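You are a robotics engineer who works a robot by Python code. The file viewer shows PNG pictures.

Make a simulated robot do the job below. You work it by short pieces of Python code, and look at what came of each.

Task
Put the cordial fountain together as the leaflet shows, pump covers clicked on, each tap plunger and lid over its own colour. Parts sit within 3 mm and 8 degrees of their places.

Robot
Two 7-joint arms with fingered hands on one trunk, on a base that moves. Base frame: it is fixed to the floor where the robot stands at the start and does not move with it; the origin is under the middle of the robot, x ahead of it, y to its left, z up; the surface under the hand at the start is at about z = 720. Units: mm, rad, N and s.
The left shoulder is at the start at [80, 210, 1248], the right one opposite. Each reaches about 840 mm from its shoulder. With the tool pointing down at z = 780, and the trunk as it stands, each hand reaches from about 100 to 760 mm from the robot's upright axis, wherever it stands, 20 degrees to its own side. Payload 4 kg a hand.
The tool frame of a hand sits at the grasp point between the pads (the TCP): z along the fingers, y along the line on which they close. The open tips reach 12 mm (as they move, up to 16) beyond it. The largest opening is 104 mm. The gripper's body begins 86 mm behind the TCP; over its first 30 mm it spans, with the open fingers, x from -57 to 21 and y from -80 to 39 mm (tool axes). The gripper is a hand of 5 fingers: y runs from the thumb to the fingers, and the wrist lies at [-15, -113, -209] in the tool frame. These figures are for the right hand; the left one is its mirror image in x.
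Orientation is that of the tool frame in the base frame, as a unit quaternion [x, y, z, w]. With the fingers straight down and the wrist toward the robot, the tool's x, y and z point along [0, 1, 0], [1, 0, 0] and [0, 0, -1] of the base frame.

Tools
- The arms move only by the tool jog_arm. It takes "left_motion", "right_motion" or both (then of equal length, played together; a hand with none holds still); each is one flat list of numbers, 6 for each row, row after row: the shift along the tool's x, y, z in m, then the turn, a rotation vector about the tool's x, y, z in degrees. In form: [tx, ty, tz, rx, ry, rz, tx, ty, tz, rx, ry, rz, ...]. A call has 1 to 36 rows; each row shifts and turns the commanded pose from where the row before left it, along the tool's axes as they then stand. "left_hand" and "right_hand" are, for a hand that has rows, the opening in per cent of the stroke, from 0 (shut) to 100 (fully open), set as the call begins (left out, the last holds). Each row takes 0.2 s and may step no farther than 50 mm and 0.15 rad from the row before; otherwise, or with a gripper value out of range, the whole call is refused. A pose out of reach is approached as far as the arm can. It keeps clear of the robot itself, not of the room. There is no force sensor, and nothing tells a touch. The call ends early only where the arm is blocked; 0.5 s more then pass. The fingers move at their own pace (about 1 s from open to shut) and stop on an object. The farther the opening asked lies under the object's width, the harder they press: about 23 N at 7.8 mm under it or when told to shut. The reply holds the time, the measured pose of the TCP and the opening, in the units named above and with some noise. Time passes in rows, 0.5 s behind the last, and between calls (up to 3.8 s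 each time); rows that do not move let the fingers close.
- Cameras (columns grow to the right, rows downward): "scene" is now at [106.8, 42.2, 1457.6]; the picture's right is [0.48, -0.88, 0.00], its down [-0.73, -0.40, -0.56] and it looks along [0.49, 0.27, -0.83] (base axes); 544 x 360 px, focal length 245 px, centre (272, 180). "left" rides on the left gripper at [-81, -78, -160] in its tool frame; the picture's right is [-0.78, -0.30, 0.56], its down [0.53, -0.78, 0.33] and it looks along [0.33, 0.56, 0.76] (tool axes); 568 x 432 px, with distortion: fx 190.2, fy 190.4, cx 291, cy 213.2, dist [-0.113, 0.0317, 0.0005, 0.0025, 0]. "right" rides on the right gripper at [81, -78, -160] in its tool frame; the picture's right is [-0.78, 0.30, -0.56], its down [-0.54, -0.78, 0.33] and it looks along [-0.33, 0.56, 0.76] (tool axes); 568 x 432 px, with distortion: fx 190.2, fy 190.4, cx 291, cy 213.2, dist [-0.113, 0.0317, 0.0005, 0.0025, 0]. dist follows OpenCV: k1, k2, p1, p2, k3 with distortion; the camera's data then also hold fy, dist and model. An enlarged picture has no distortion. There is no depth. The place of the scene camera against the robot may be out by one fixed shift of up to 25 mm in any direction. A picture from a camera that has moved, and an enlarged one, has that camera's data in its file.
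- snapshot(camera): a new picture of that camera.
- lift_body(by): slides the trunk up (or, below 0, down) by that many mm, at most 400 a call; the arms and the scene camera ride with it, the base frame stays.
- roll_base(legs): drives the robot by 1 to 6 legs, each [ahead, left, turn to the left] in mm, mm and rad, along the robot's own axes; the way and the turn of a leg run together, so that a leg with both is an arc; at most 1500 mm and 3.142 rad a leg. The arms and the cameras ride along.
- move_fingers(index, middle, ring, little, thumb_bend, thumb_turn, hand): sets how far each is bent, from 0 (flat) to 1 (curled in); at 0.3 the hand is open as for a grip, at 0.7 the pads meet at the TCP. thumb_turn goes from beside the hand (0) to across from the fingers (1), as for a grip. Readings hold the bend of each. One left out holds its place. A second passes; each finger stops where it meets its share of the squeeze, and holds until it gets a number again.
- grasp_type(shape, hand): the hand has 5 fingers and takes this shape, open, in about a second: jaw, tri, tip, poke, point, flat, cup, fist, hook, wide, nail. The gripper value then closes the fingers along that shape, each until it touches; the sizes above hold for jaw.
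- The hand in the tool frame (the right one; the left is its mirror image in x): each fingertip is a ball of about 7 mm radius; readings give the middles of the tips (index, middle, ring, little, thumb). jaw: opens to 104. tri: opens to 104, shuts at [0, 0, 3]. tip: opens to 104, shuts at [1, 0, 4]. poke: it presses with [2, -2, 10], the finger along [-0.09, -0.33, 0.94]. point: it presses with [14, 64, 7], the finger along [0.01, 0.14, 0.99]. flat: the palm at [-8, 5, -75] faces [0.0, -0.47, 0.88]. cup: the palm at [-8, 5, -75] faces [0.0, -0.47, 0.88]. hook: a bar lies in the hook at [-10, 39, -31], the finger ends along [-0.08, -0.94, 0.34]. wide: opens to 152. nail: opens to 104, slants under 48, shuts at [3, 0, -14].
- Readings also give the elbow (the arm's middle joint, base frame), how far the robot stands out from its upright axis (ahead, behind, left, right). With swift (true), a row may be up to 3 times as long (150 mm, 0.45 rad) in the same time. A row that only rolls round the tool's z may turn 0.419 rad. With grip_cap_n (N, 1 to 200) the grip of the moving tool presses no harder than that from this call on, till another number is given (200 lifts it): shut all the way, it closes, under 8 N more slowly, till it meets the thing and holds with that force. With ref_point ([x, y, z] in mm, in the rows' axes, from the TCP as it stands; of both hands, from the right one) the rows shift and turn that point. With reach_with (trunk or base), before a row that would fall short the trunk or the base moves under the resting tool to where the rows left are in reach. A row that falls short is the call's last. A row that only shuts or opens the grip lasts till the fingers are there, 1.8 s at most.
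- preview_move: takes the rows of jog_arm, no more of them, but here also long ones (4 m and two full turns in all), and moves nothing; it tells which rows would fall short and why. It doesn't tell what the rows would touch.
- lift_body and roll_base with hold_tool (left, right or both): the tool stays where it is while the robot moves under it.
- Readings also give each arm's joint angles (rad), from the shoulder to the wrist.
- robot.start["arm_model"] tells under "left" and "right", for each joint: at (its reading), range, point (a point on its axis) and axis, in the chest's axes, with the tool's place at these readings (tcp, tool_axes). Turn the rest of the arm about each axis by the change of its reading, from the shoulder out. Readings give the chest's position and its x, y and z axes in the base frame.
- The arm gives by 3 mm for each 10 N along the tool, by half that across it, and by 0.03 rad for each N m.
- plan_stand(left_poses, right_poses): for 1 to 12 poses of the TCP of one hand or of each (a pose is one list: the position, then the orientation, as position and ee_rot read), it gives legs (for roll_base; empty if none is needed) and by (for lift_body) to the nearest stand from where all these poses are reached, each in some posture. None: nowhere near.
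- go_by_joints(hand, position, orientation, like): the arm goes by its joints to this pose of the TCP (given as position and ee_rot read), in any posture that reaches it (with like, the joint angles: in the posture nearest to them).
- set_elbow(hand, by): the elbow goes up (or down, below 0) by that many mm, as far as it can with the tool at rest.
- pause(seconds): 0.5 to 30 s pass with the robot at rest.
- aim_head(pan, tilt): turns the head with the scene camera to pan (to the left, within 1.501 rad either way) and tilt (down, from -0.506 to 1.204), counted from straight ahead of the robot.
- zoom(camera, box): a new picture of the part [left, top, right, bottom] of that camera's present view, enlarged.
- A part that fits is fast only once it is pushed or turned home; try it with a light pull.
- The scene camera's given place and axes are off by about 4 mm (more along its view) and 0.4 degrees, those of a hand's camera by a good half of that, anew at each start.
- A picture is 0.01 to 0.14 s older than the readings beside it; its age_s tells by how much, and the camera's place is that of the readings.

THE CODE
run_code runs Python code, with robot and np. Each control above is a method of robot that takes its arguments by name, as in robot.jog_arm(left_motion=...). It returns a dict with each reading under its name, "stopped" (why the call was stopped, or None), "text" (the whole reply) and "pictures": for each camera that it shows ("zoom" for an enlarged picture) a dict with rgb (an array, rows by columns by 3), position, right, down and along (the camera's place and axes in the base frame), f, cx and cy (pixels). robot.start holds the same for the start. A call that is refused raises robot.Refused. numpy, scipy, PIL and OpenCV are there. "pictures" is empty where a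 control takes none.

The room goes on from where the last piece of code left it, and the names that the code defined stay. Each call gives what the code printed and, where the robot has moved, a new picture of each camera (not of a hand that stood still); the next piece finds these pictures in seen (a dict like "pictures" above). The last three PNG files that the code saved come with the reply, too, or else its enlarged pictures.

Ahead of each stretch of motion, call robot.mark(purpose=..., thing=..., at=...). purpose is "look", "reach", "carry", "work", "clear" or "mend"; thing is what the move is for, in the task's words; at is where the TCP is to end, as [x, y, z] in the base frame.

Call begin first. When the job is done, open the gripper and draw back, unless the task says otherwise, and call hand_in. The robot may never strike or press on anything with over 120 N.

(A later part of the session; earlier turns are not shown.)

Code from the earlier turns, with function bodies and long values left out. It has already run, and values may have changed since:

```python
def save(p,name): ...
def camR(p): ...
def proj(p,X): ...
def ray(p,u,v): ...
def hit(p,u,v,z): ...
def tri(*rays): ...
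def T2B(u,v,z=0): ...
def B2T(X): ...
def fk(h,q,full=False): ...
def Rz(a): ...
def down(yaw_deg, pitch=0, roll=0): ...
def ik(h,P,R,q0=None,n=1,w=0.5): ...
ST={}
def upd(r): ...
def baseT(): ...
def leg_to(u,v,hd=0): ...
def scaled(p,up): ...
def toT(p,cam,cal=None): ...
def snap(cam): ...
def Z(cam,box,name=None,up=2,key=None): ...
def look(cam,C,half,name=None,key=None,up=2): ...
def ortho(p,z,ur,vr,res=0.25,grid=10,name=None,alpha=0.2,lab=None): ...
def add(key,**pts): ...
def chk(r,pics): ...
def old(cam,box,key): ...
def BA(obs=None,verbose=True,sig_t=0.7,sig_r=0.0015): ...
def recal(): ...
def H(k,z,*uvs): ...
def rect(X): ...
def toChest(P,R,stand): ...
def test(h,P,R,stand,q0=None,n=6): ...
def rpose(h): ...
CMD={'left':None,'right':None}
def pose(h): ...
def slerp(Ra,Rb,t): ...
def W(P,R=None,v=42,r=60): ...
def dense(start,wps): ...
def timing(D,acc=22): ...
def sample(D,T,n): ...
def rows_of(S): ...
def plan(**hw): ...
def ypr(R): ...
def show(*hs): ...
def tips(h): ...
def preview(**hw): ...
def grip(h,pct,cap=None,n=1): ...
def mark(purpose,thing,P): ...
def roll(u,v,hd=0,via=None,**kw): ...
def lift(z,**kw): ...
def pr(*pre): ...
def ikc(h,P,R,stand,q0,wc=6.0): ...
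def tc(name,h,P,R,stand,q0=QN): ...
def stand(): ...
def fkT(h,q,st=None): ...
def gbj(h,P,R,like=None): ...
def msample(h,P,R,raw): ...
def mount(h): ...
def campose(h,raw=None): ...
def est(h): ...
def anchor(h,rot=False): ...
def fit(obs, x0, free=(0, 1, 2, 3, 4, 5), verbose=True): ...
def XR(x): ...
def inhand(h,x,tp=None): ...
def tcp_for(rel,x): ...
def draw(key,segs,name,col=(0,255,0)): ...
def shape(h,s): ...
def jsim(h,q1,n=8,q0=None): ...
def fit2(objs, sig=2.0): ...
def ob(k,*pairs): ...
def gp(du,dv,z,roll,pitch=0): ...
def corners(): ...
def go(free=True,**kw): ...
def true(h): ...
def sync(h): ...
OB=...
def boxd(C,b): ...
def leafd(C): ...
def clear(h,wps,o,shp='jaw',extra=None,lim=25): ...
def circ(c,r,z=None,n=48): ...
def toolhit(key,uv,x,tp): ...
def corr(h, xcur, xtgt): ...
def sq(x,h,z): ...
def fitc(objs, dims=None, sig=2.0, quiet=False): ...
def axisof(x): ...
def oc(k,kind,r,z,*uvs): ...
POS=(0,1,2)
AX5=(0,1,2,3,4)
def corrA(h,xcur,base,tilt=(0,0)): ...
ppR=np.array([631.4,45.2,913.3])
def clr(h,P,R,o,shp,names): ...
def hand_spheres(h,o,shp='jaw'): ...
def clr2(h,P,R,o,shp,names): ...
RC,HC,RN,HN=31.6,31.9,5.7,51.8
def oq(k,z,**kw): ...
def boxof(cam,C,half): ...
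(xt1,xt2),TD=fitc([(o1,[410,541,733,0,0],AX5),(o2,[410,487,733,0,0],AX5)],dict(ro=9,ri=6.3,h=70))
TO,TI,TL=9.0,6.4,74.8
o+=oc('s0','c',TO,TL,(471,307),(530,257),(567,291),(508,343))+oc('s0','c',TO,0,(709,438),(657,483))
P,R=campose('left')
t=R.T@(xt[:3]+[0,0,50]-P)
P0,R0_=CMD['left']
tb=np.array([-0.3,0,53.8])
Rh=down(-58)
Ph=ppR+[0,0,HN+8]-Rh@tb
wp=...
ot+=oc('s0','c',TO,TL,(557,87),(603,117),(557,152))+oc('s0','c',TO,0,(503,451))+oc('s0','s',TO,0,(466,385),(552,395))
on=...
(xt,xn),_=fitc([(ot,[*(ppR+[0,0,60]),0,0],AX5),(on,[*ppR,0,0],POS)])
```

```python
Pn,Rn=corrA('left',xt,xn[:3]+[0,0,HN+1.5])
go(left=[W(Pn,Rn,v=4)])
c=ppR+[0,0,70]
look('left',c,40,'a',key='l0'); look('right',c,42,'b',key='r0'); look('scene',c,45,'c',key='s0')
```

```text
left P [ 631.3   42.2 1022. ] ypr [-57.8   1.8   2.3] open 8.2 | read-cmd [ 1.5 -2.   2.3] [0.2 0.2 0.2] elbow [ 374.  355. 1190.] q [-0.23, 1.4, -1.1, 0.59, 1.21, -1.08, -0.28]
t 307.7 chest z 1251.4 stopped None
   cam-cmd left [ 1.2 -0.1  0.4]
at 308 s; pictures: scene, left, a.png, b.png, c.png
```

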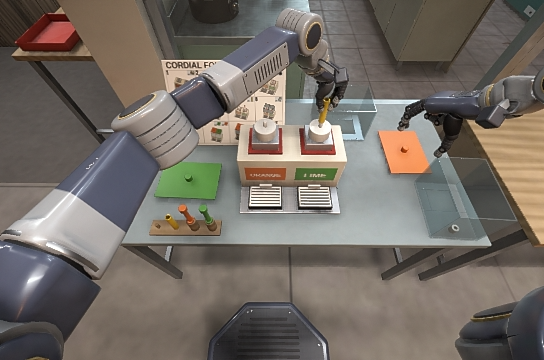

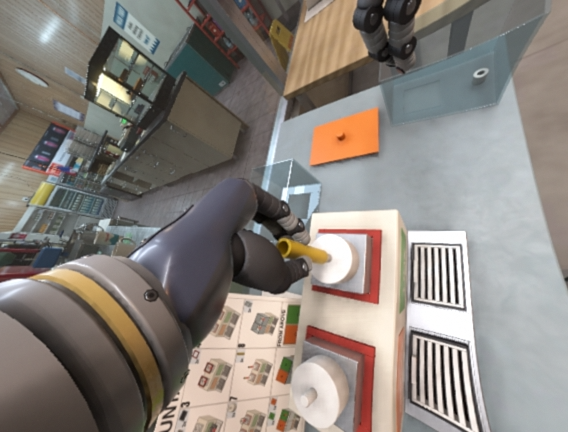

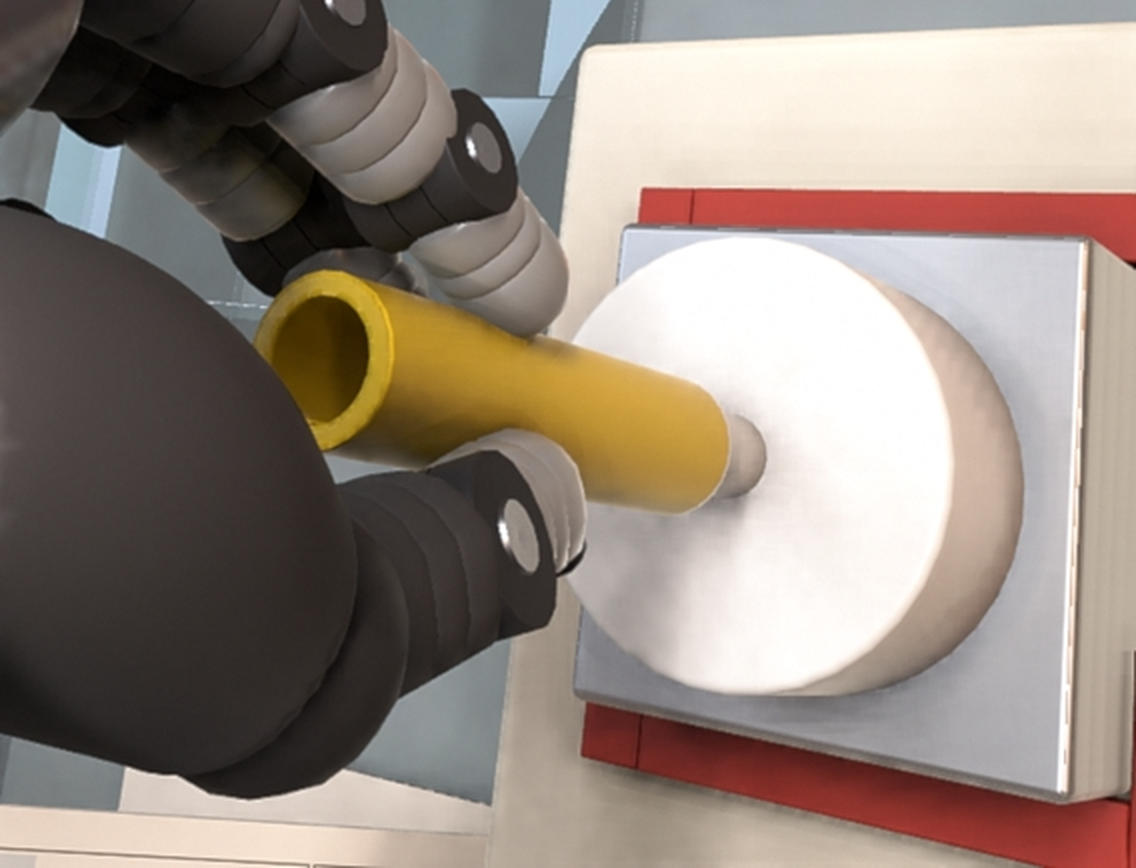

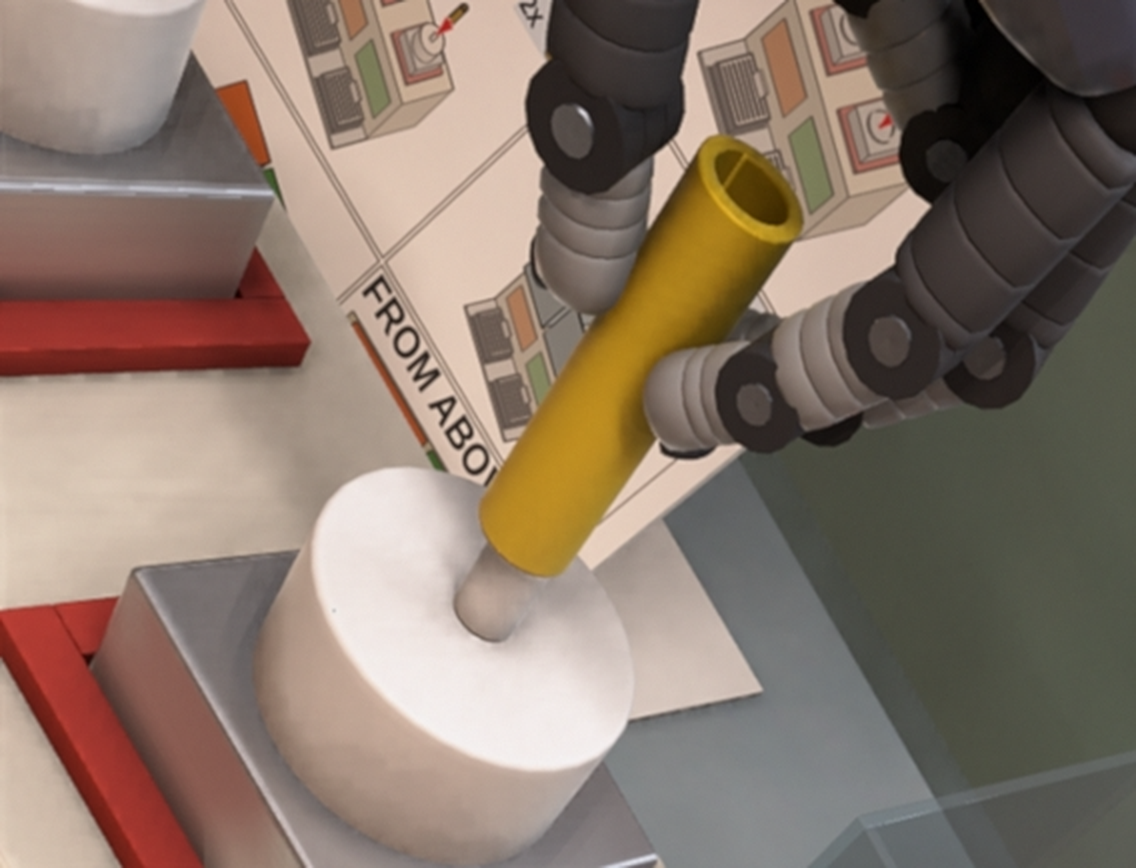

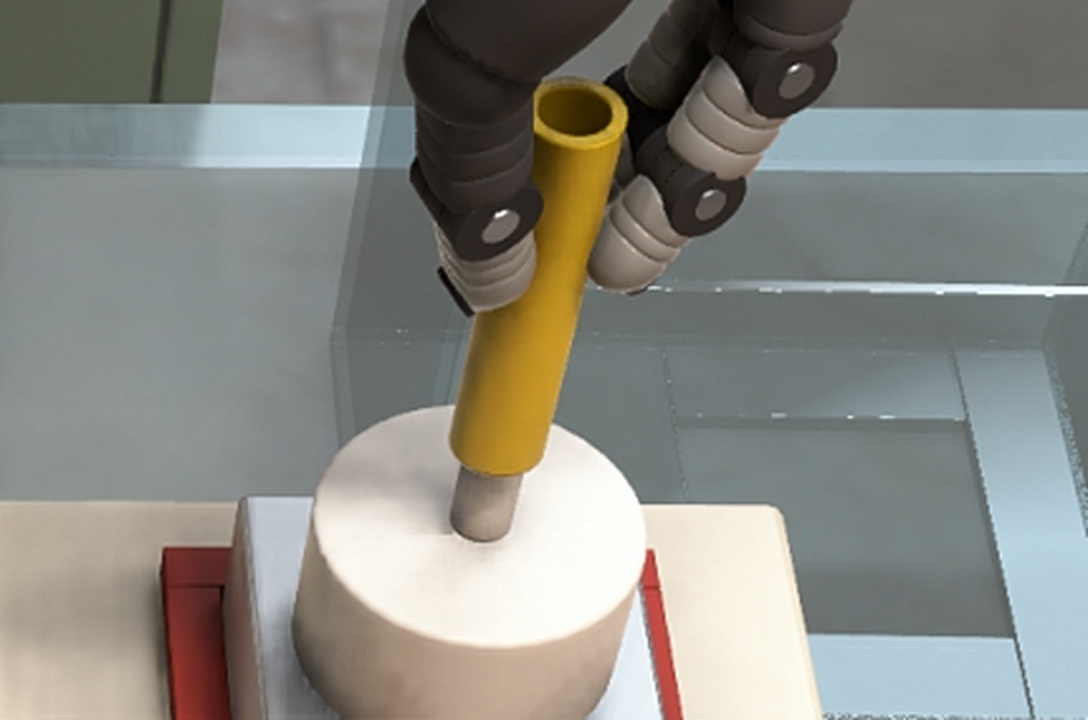

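```python
import inspect
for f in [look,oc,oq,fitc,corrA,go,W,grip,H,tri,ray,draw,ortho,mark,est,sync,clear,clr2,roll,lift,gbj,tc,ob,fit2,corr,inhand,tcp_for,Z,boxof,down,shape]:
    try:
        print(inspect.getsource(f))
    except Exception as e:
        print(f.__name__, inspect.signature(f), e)
show()
```

```text
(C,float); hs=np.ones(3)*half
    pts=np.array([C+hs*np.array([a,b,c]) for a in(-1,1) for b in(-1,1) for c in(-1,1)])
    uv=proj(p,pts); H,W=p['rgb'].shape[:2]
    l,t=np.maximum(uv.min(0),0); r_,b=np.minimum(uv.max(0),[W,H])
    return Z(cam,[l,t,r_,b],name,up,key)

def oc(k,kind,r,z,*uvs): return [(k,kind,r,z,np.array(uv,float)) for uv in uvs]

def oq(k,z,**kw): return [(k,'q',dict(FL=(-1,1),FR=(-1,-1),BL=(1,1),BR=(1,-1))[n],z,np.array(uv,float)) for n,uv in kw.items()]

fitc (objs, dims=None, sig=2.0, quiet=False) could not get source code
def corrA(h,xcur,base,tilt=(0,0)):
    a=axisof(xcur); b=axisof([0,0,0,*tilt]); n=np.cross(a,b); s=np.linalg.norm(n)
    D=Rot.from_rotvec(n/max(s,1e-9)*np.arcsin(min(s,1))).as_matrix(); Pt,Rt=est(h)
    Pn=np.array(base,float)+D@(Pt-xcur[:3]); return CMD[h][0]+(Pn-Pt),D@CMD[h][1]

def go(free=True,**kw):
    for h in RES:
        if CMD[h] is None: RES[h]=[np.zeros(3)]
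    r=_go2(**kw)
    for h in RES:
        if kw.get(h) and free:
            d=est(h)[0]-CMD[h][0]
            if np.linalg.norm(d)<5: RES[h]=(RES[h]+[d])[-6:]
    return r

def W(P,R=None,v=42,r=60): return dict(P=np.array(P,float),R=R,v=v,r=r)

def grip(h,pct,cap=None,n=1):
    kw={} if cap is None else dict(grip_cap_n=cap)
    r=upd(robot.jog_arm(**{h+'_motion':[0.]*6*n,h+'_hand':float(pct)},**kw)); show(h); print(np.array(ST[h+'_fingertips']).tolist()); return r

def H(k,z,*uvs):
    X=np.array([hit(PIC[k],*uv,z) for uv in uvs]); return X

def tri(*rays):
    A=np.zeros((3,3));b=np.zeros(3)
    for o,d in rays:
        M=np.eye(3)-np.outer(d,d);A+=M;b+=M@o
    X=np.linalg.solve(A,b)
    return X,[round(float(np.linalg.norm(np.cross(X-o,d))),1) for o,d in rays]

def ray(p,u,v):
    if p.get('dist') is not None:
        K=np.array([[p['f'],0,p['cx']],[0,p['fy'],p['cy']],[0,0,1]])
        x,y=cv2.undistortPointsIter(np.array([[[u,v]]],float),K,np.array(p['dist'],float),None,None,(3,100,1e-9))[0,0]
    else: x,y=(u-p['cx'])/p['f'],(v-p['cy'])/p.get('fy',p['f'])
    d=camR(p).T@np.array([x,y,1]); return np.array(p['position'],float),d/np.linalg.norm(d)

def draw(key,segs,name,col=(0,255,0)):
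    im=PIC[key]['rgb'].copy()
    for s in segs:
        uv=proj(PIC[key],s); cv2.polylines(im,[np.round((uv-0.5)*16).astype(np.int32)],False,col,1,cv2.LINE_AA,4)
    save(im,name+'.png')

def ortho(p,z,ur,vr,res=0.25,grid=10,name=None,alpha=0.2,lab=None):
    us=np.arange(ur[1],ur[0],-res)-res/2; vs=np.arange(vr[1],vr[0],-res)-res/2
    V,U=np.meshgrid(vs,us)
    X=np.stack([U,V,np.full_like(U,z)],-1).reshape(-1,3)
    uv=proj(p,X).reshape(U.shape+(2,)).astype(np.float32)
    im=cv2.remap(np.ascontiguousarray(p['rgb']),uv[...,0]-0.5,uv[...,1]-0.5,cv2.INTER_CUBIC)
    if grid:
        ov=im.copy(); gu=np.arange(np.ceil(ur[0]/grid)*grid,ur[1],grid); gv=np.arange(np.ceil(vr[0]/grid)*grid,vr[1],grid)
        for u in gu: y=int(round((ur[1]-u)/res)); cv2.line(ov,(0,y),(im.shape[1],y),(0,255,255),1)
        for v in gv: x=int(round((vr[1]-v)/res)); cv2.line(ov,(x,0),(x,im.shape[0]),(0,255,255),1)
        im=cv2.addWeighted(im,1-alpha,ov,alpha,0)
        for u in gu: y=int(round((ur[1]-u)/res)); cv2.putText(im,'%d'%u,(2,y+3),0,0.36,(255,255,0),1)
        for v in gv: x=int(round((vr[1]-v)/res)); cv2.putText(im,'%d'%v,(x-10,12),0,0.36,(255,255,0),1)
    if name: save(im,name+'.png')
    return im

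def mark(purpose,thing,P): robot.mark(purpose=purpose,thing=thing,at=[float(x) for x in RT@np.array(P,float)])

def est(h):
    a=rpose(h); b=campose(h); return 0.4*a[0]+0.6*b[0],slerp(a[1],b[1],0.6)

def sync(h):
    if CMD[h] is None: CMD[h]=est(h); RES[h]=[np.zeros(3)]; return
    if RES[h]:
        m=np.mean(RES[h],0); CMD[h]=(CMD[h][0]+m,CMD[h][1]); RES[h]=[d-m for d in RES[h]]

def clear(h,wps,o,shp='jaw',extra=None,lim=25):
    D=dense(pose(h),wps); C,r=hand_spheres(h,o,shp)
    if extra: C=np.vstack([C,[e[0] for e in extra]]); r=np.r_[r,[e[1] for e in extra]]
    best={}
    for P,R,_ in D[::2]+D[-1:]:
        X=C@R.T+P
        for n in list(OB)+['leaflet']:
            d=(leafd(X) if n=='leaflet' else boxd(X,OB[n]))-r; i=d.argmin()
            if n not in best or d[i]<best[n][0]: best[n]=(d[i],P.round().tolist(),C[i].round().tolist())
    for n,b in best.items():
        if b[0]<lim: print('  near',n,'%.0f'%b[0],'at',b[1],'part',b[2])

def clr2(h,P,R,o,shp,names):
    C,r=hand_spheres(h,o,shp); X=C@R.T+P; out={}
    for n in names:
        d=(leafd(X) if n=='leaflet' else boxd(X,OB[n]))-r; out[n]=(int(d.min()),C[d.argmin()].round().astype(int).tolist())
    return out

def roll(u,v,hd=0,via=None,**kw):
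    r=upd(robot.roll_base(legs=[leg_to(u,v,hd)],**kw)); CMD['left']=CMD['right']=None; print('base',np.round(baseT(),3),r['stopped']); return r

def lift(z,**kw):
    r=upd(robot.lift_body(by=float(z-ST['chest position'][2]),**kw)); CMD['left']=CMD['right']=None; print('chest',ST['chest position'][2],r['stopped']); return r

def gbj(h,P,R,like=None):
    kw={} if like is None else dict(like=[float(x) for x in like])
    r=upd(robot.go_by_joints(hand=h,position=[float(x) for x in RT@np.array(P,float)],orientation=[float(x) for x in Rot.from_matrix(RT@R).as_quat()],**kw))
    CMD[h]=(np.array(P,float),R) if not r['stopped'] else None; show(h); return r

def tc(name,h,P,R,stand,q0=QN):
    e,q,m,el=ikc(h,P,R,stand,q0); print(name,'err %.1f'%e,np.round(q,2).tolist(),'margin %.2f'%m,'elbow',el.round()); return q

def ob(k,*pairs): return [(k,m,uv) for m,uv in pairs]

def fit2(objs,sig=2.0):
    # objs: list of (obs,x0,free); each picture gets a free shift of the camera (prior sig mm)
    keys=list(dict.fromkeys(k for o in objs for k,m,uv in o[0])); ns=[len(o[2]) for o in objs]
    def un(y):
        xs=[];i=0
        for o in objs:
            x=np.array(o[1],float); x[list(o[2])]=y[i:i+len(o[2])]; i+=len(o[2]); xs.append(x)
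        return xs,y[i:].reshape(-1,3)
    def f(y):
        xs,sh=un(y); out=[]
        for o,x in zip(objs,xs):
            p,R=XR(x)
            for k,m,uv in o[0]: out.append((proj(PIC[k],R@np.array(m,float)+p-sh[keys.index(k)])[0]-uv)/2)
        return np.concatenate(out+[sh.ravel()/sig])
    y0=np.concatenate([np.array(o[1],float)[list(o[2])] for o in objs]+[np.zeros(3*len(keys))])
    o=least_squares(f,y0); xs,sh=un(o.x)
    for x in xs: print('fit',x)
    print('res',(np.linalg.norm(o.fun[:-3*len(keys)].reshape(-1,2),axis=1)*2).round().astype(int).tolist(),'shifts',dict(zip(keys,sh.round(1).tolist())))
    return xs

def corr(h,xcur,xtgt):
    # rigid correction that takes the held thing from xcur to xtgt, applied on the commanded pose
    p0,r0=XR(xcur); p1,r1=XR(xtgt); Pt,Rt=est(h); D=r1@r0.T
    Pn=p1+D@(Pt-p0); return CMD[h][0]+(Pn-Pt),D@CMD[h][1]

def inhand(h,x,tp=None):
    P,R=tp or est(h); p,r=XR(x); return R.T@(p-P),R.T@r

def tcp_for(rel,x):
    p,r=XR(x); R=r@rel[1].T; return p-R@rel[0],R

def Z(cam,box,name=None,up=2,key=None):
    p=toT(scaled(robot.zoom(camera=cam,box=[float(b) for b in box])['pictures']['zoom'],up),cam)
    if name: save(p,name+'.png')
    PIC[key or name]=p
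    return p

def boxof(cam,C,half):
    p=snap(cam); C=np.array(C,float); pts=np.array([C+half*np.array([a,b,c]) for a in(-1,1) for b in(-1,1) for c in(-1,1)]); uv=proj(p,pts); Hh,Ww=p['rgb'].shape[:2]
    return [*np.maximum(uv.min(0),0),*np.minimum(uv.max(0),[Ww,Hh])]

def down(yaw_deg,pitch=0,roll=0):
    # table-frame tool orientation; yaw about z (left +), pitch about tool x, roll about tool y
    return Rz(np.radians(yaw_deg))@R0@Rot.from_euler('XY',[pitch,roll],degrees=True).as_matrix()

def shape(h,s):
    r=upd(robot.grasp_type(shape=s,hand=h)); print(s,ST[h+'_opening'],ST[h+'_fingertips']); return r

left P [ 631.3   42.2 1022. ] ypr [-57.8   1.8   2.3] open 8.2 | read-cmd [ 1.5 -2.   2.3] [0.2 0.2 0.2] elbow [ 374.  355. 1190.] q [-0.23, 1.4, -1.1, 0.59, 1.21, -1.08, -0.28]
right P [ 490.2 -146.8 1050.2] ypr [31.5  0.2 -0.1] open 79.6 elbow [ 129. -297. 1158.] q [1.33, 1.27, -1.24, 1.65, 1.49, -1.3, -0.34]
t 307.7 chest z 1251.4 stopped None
at 308 s; pictures: none, as the robot has not moved
```

```python
C=[631,45,985]
look('right',C,[22,22,45],'r0'); look('left',C,[25,25,45],'l0'); look('scene',C,[22,22,45],'s0')
print(xt,xn); print(CMD['left'][0], est('left')[0])
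```

```text
[631.5  43.4 974.    1.2   2.5] [630.8  44.7 913.5   0.    0. ]
[ 629.8   44.2 1019.7] [ 631.1   43.4 1020.9]
at 308 s; pictures: r0.png, l0.png, s0.png
```

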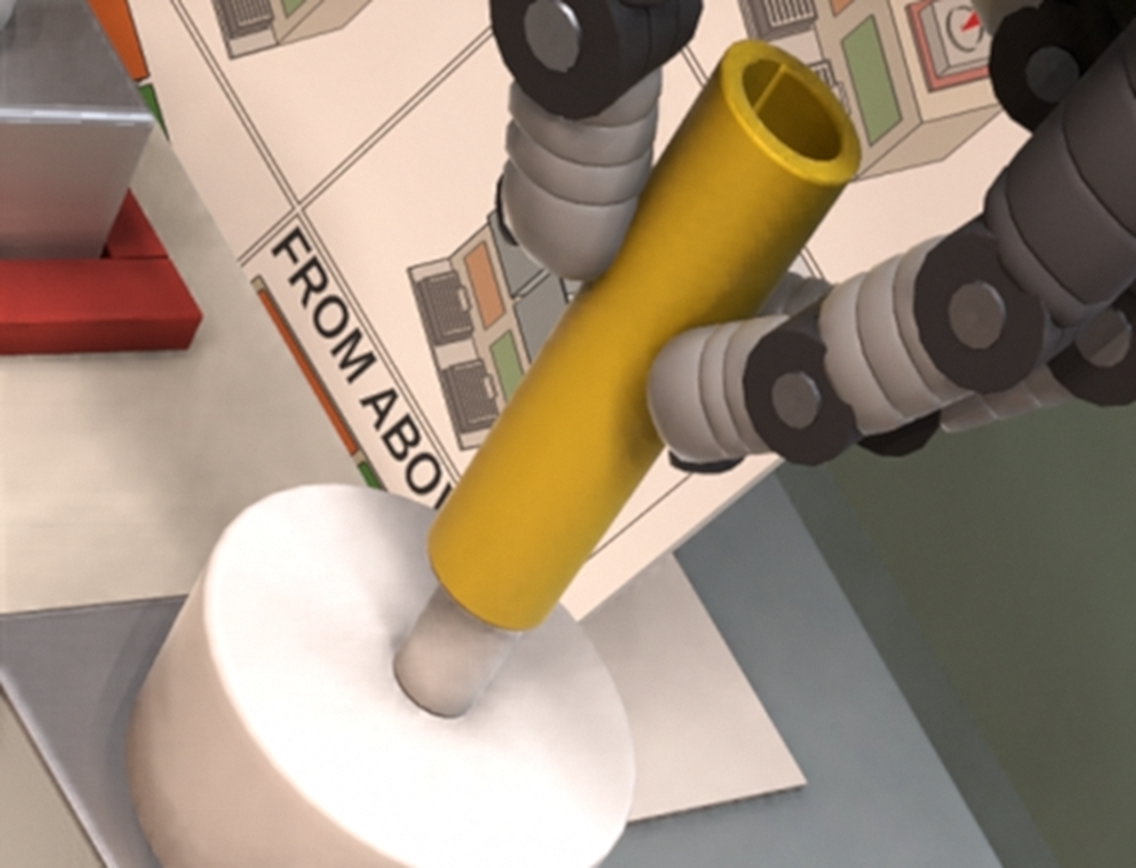

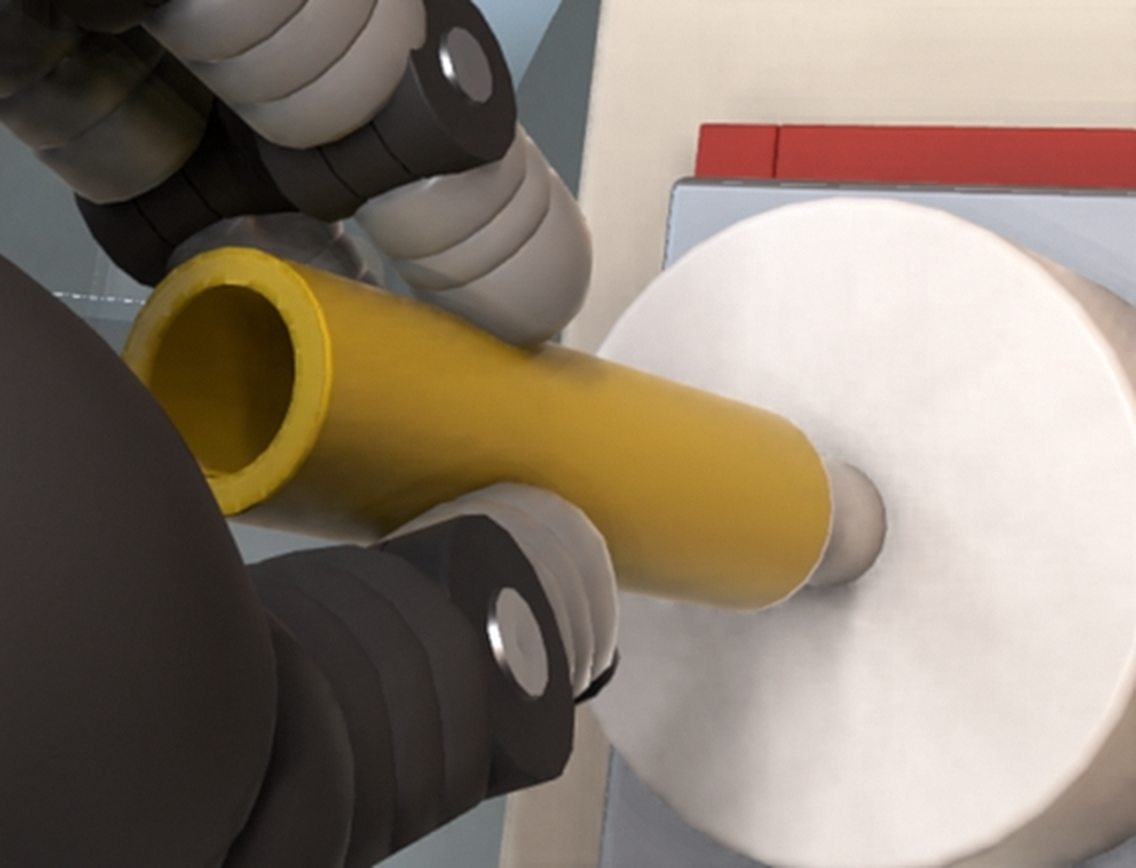

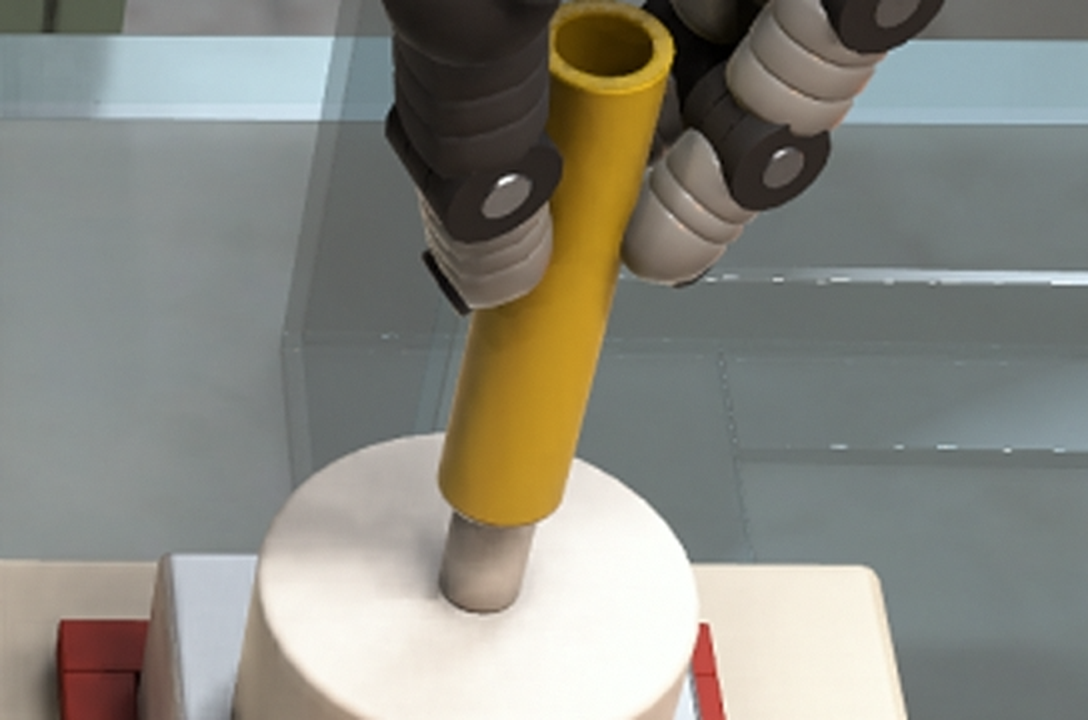

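```python
ot=oc('r0','c',TO,0,(429,552),(437,579),(460,605),(490,624),(520,629))+oc('r0','s',TO,0,(436,518),(560,597),(670,140),(800,243),(600,538),(500,413))+oc('r0','c',TO,TL,(750,41),(859,150),(820,185),(722,80))
ot+=oc('l0','c',TO,0,(832,505),(822,458),(803,432),(815,565),(780,601))+oc('l0','s',TO,0,(400,296),(700,392),(650,594),(330,529))+oc('l0','c',TO,TL,(330,365),(235,248),(230,516))
ot+=oc('s0','c',TO,0,(440,482),(465,515),(510,527),(550,517))+oc('s0','s',TO,0,(470,320),(446,450),(618,250),(570,470),(660,90))+oc('s0','c',TO,TL,(610,93),(674,55),(612,3))
on=oc('r0','c',RN,HC,(393,672),(405,698),(445,716),(468,709))+oc('r0','s',RN,HC,(420,615),(512,640),(480,692))+oc('r0','c',RC,HC,(340,485),(207,610),(634,760),(280,775))
on+=oc('l0','c',RN,HC,(887,522),(870,480),(868,569),(835,586))+oc('l0','c',RC,HC,(880,198),(700,247),(640,775),(1080,330))
on+=oc('s0','c',RN,HC,(440,588),(460,607),(487,612),(512,601))+oc('s0','s',RN,HC,(452,520),(533,535))+oc('s0','c',RC,HC,(258,590),(430,434),(698,600),(330,466))
r=fitc([(ot,[631,44,967,0,0],AX5),(on,[630.8,44.7,913.5,0,0],POS)])
print(r)
```

```text
fit [631.8  45.5 964.5   0.7  -0.2]
fit [633.5  44.9 910.4   0.    0. ]
dims {} res [3, 0, 1, 1, 2, 1, 0, 0, 4, 1, 0, 1, 0, 3, 1, 0, 1, 0, 0, 2, 1, 3, 1, 6, 1, 2, 2, 2, 0, 1, 3, 1, 4, 6, 0, 4, 1, 2, 0, 1, 0, 3, 2, 0, 0, 2, 0, 1, 0, 7, 2, 2, 1, 2, 6, 0, 1, 7, 1, 3, 2, 1, 0, 2, 4, 0, 2, 2] shifts {'r0': [0.1, 0.1, -1.0], 'l0': [0.5, -0.8, 0.3], 's0': [-0.6, 0.7, 0.7]}
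([array([631.8,  45.5, 964.5,   0.7,  -0.2]), array([633.5,  44.9, 910.4,   0. ,   0. ])], {})
at 308 s; pictures: none, as the robot has not moved
```

```python
on=oc('r0','c','rn',HC,(393,672),(405,698),(445,716),(468,709))+oc('r0','s','rn',HC,(420,615),(512,640),(480,692))
on+=oc('l0','c','rn',HC,(887,522),(870,480),(868,569),(835,586))
on+=oc('s0','c','rn',HC,(440,588),(460,607),(487,612),(512,601))+oc('s0','s','rn',HC,(452,520),(533,535))
r=fitc([(ot,[631,44,967,0,0],AX5),(on,[630.8,44.7,913.5,0,0],POS)],dict(rn=5.7))
look('right',[631.5,45,958],[13,13,17],'r1'); look('left',[631.5,45,958],[13,13,17],'l1'); look('scene',[631.5,45,958],[13,13,17],'s1')
```

```text
fit [632.4  45.6 963.9   0.8  -0.2]
fit [633.9  44.9 910.3   0.    0. ]
dims {'rn': 5.9} res [2, 1, 0, 0, 1, 1, 0, 0, 4, 0, 0, 2, 1, 3, 1, 0, 0, 1, 1, 1, 0, 3, 0, 6, 1, 2, 2, 2, 0, 1, 3, 1, 3, 6, 0, 3, 1, 2, 0, 0, 3, 1, 1, 1, 1, 1, 1, 0, 0, 1, 0, 1, 1, 2, 1, 0] shifts {'r0': [-0.1, -0.3, -0.9], 'l0': [1.1, -0.7, -0.1], 's0': [-1.0, 1.1, 1.0]}
at 308 s; pictures: r1.png, l1.png, s1.png
```

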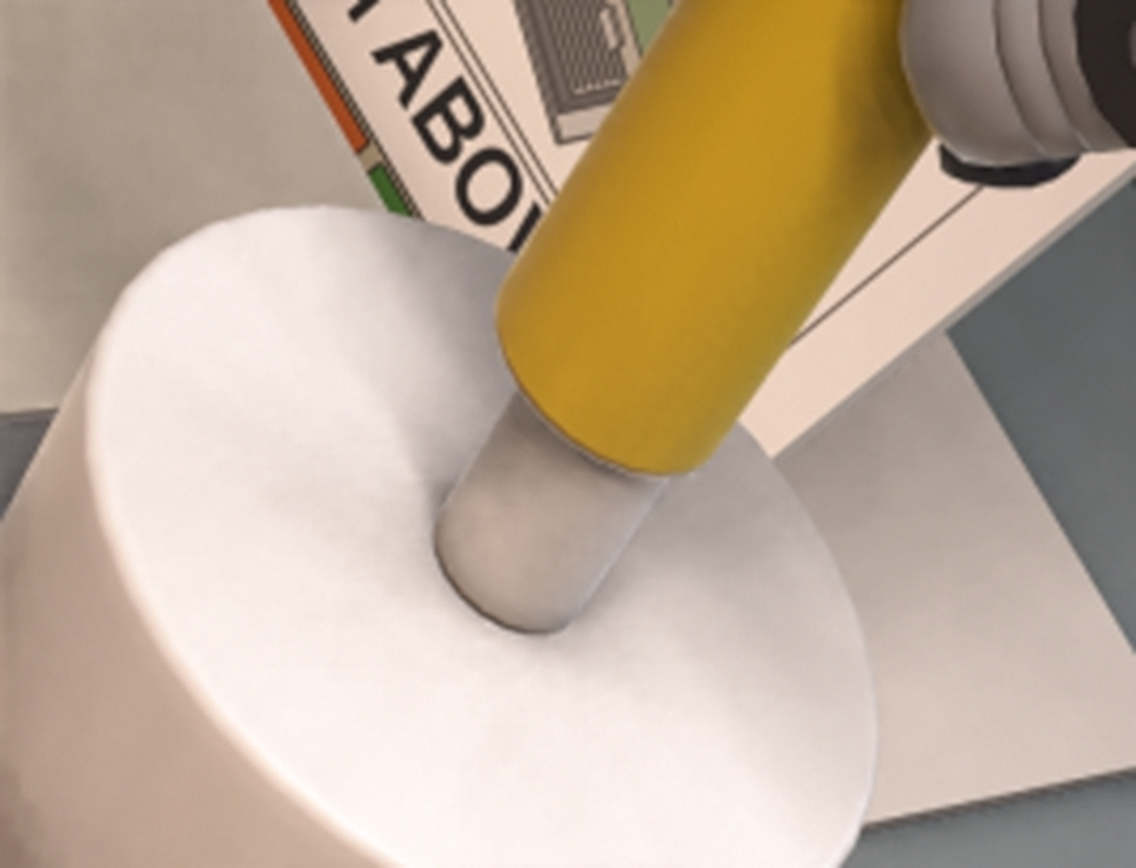

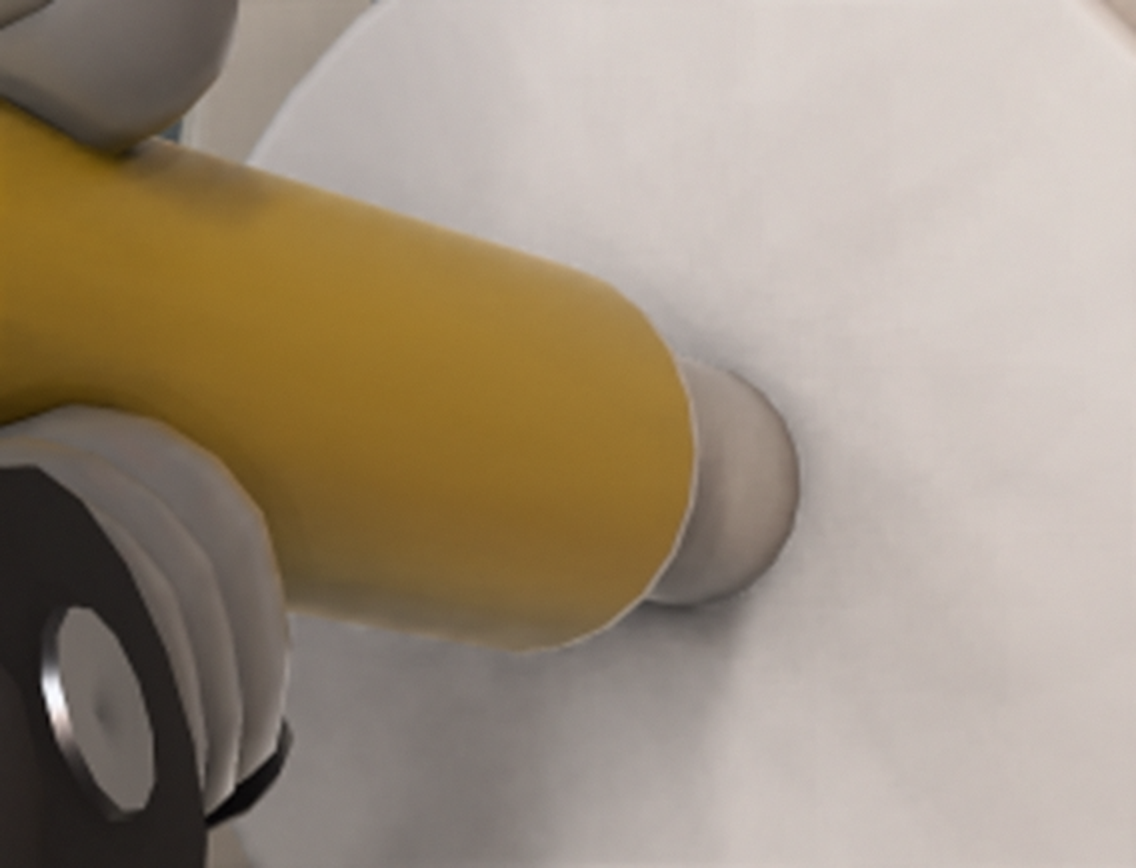

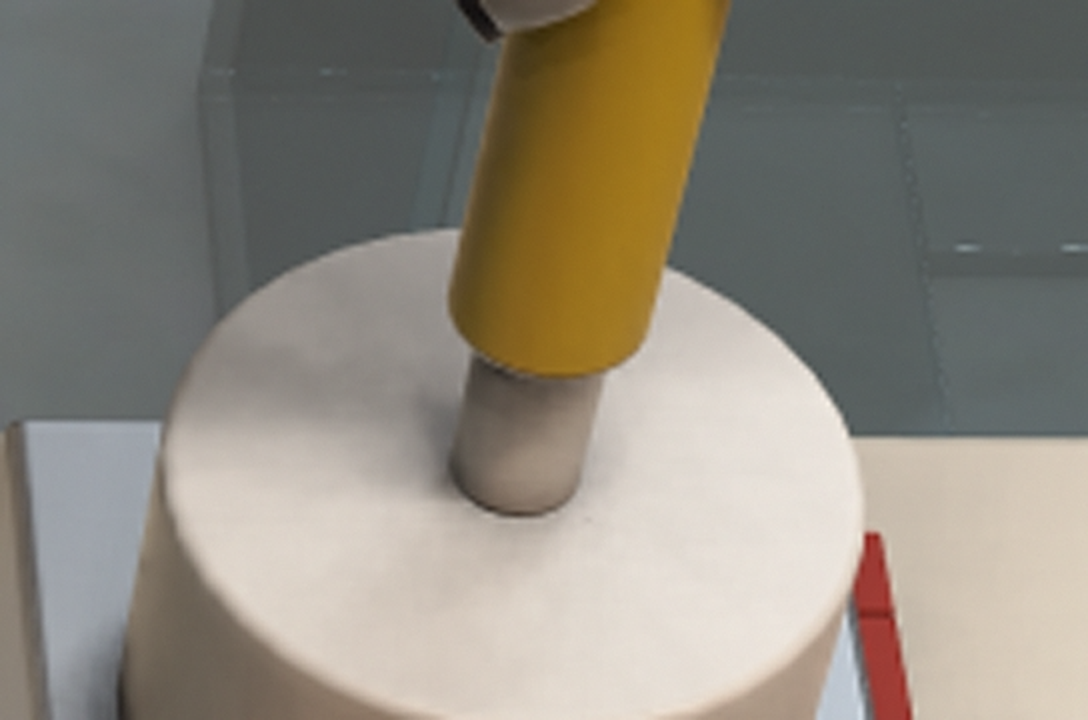

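```python
P,R=CMD['left']; P1=P+[1.3,-0.6,0]
mark('carry','yellow tube on the lime pump cover',P1+[0,0,-22])
go(left=[W(P1,R,v=2),W(P1+[0,0,-0.5],R,v=1),W(P1+[0,0,-8],R,v=1.5)],free=False)
look('right',[631.5,45,975],[22,22,45],'r0'); look('scene',[631.5,45,975],[22,22,45],'s0')
```

```text
7 rows: every row is in reach
left P [ 631.5   42.8 1012.2] ypr [-57.8   1.8   2.3] open 8.8 | read-cmd [ 0.4 -0.9  0.5] [0.2 0.2 0.2] elbow [ 377.  360. 1189.] q [-0.23, 1.4, -1.13, 0.58, 1.24, -1.05, -0.29]
t 309.5 chest z 1251.4 stopped None
   cam-cmd left [ 0.1 -0.2  0.5]
at 310 s; pictures: scene, left, r0.png, s0.png
```

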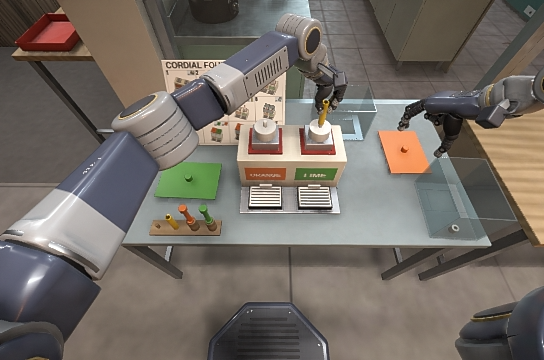

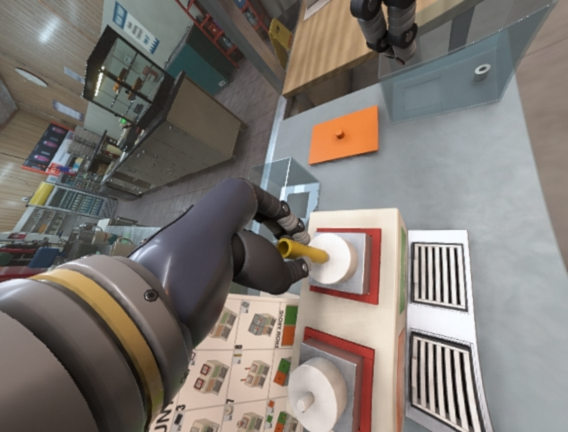

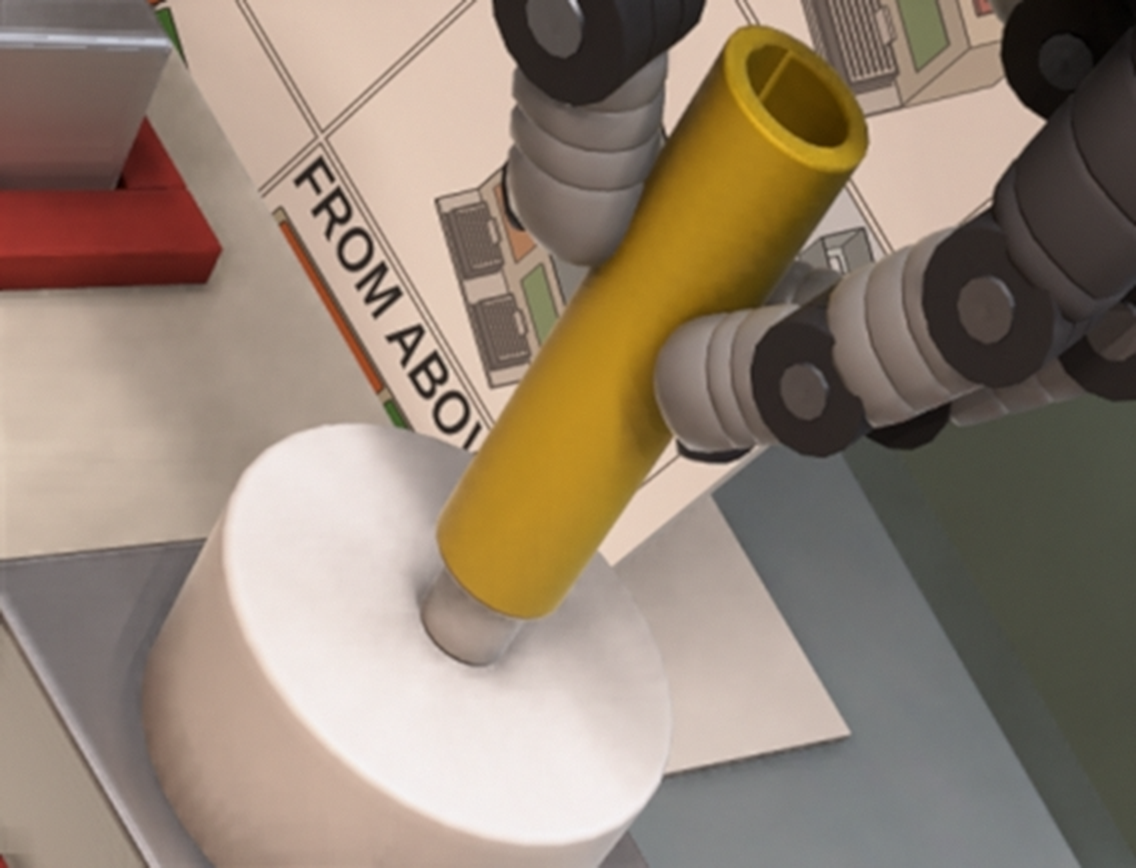

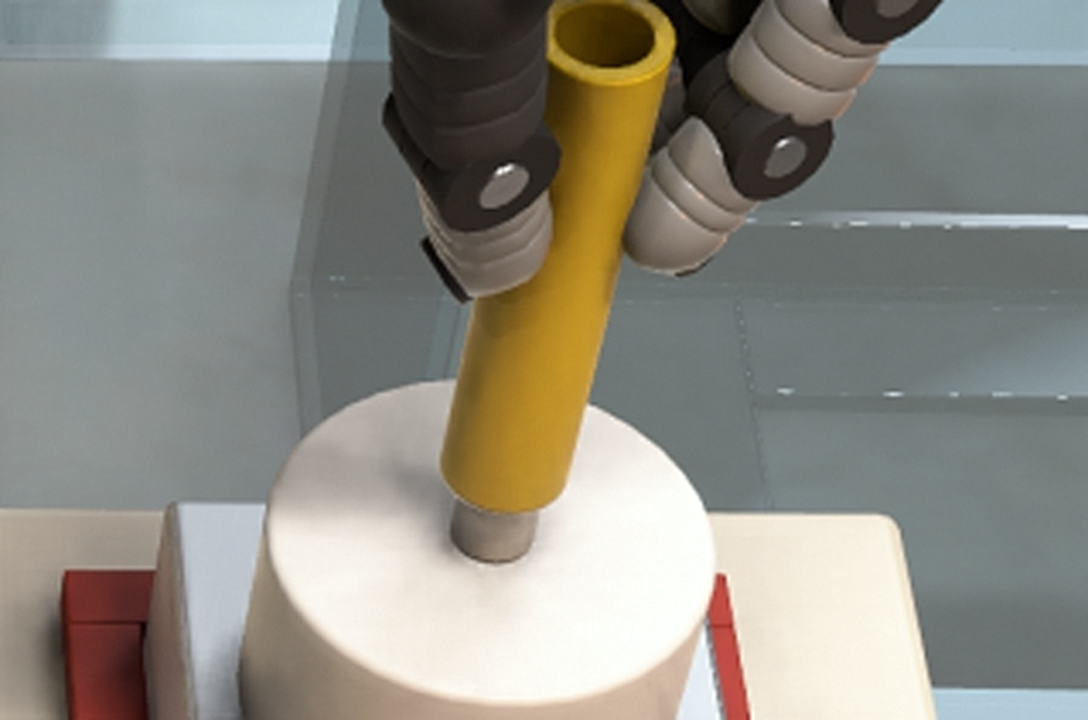

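```python
P,R=CMD['left']
go(left=[W(P+[0,0,-10],R,v=3.5),W(P+[0,0,-16],R,v=2)],free=False)
look('right',[631.5,45,970],[22,22,45],'r0'); look('scene',[631.5,45,970],[22,22,45],'s0')
```

```text
6 rows: every row is in reach
left P [632.7  41.5 999.1] ypr [-57.8   1.6   2.4] open 9.9 | read-cmd [ 1.6 -2.2  3.4] [0.1 0.  0.2] elbow [ 377.  357. 1183.] q [-0.24, 1.38, -1.13, 0.56, 1.23, -1.02, -0.3]
t 311.1 chest z 1251.6 stopped None
   cam-cmd left [ 2.6 -1.8  3. ]
at 311 s; pictures: scene, left, r0.png, s0.png
```

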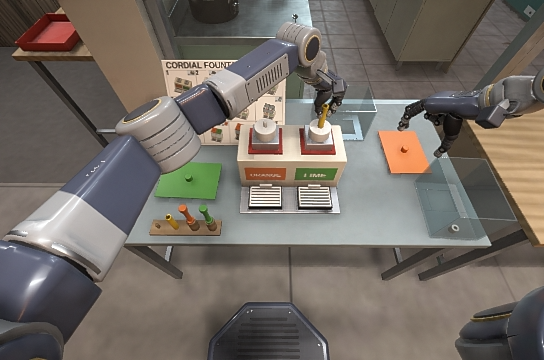

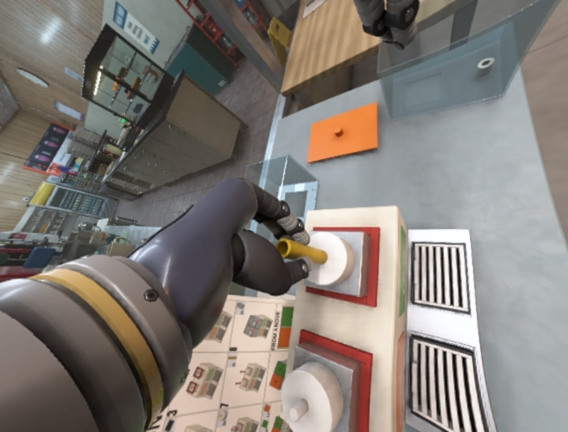

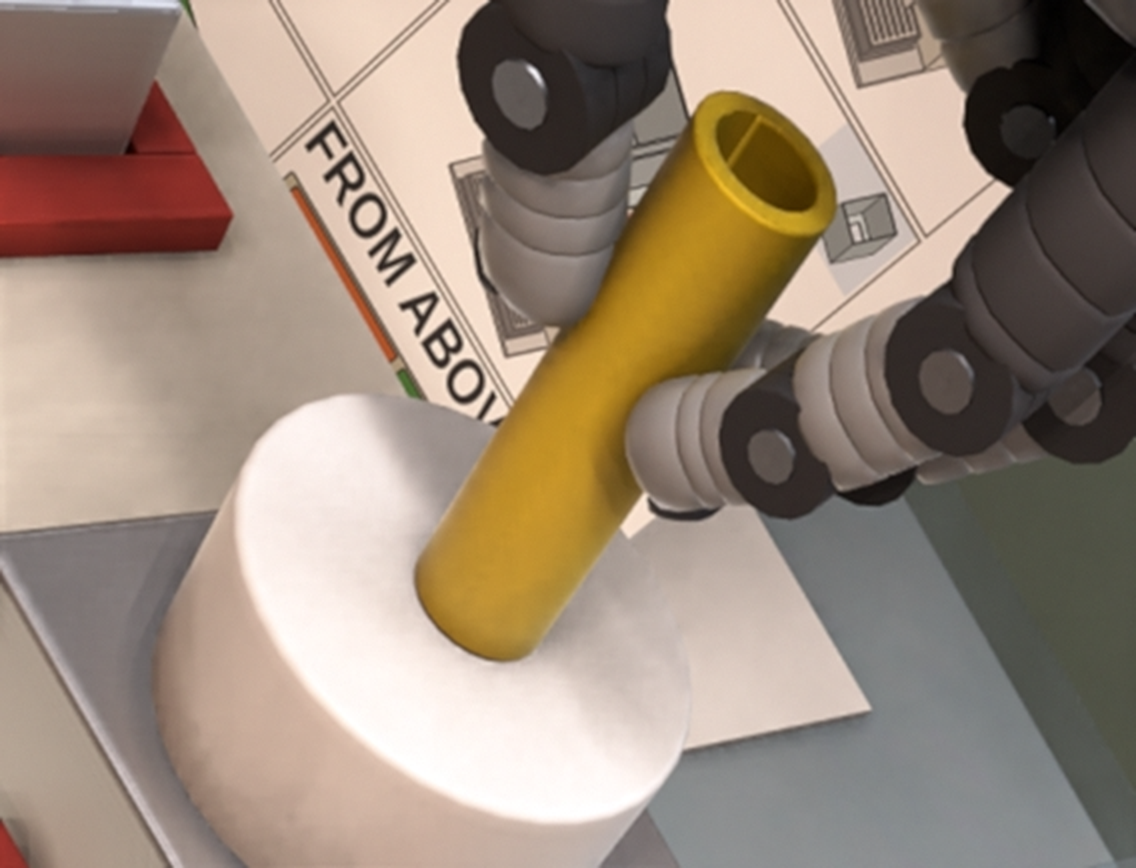

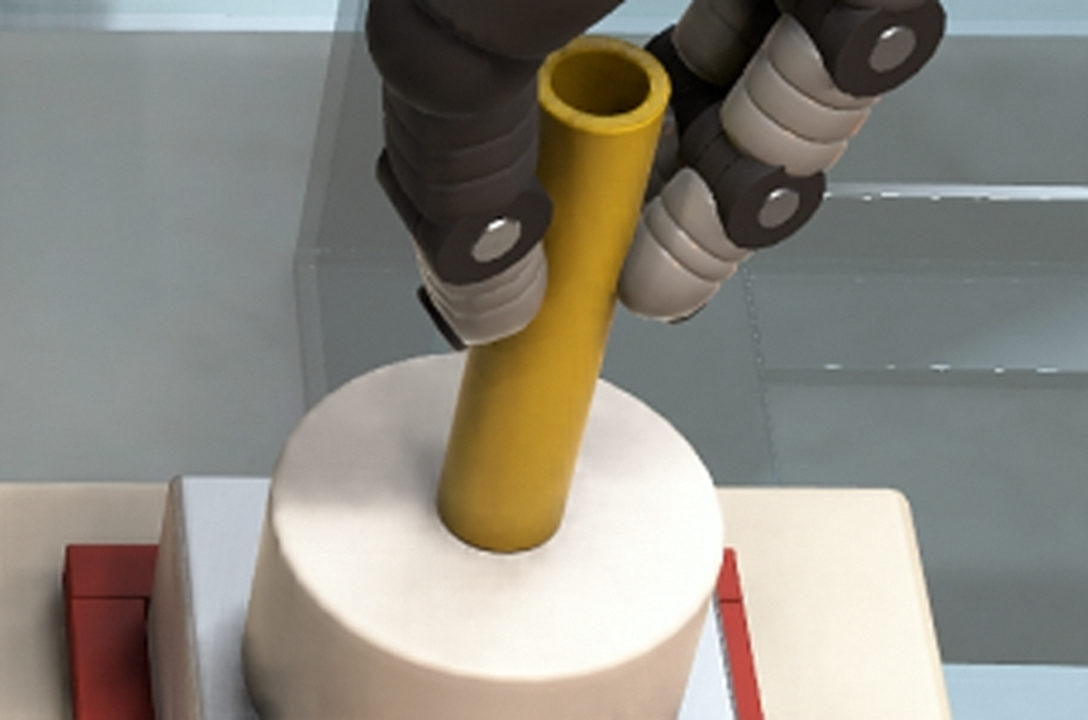

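```python
print({k:np.round(v,0).tolist() if not isinstance(v,dict) else v for k,v in OB.items()})
print(xt2, stand())
```

```text
{'body': [[558.0, -40.0, 720.0], [707.0, 290.0, 879.0]], 'platL': [[592, 165, 879], [671, 244, 913]], 'platR': [[591, 5, 879], [670, 84, 913]], 'pinL': [[600, 173, 913], [664, 237, 966]], 'pinR': [[599, 13, 913], [663, 77, 966]], 'B1': [[780.0, -186.0, 720.0], [927.0, 18.0, 871.0]], 'B2': [[372, -467, 720], [583, -310, 871]], 'plO': [[395, 412, 720], [423, 441, 863]], 'plG': [[395, 357, 720], [423, 386, 863]], 'tu2': [[400, 478, 720], [420, 497, 803]], 'trays': [[466, -11, 720], [548, 262, 768]], 'wall': [[1003, -1500, 0], [1100, 1500, 740]], 'pillar': [[1003, 560, 0], [1100, 1100, 2000]]}
[409.8 487.1 728.2  -0.   -0. ] (np.float64(2.7472333412120804), np.float64(196.74489245967462), -0.007000000000000006, 1251.6)
at 311 s; pictures: none, as the robot has not moved
```

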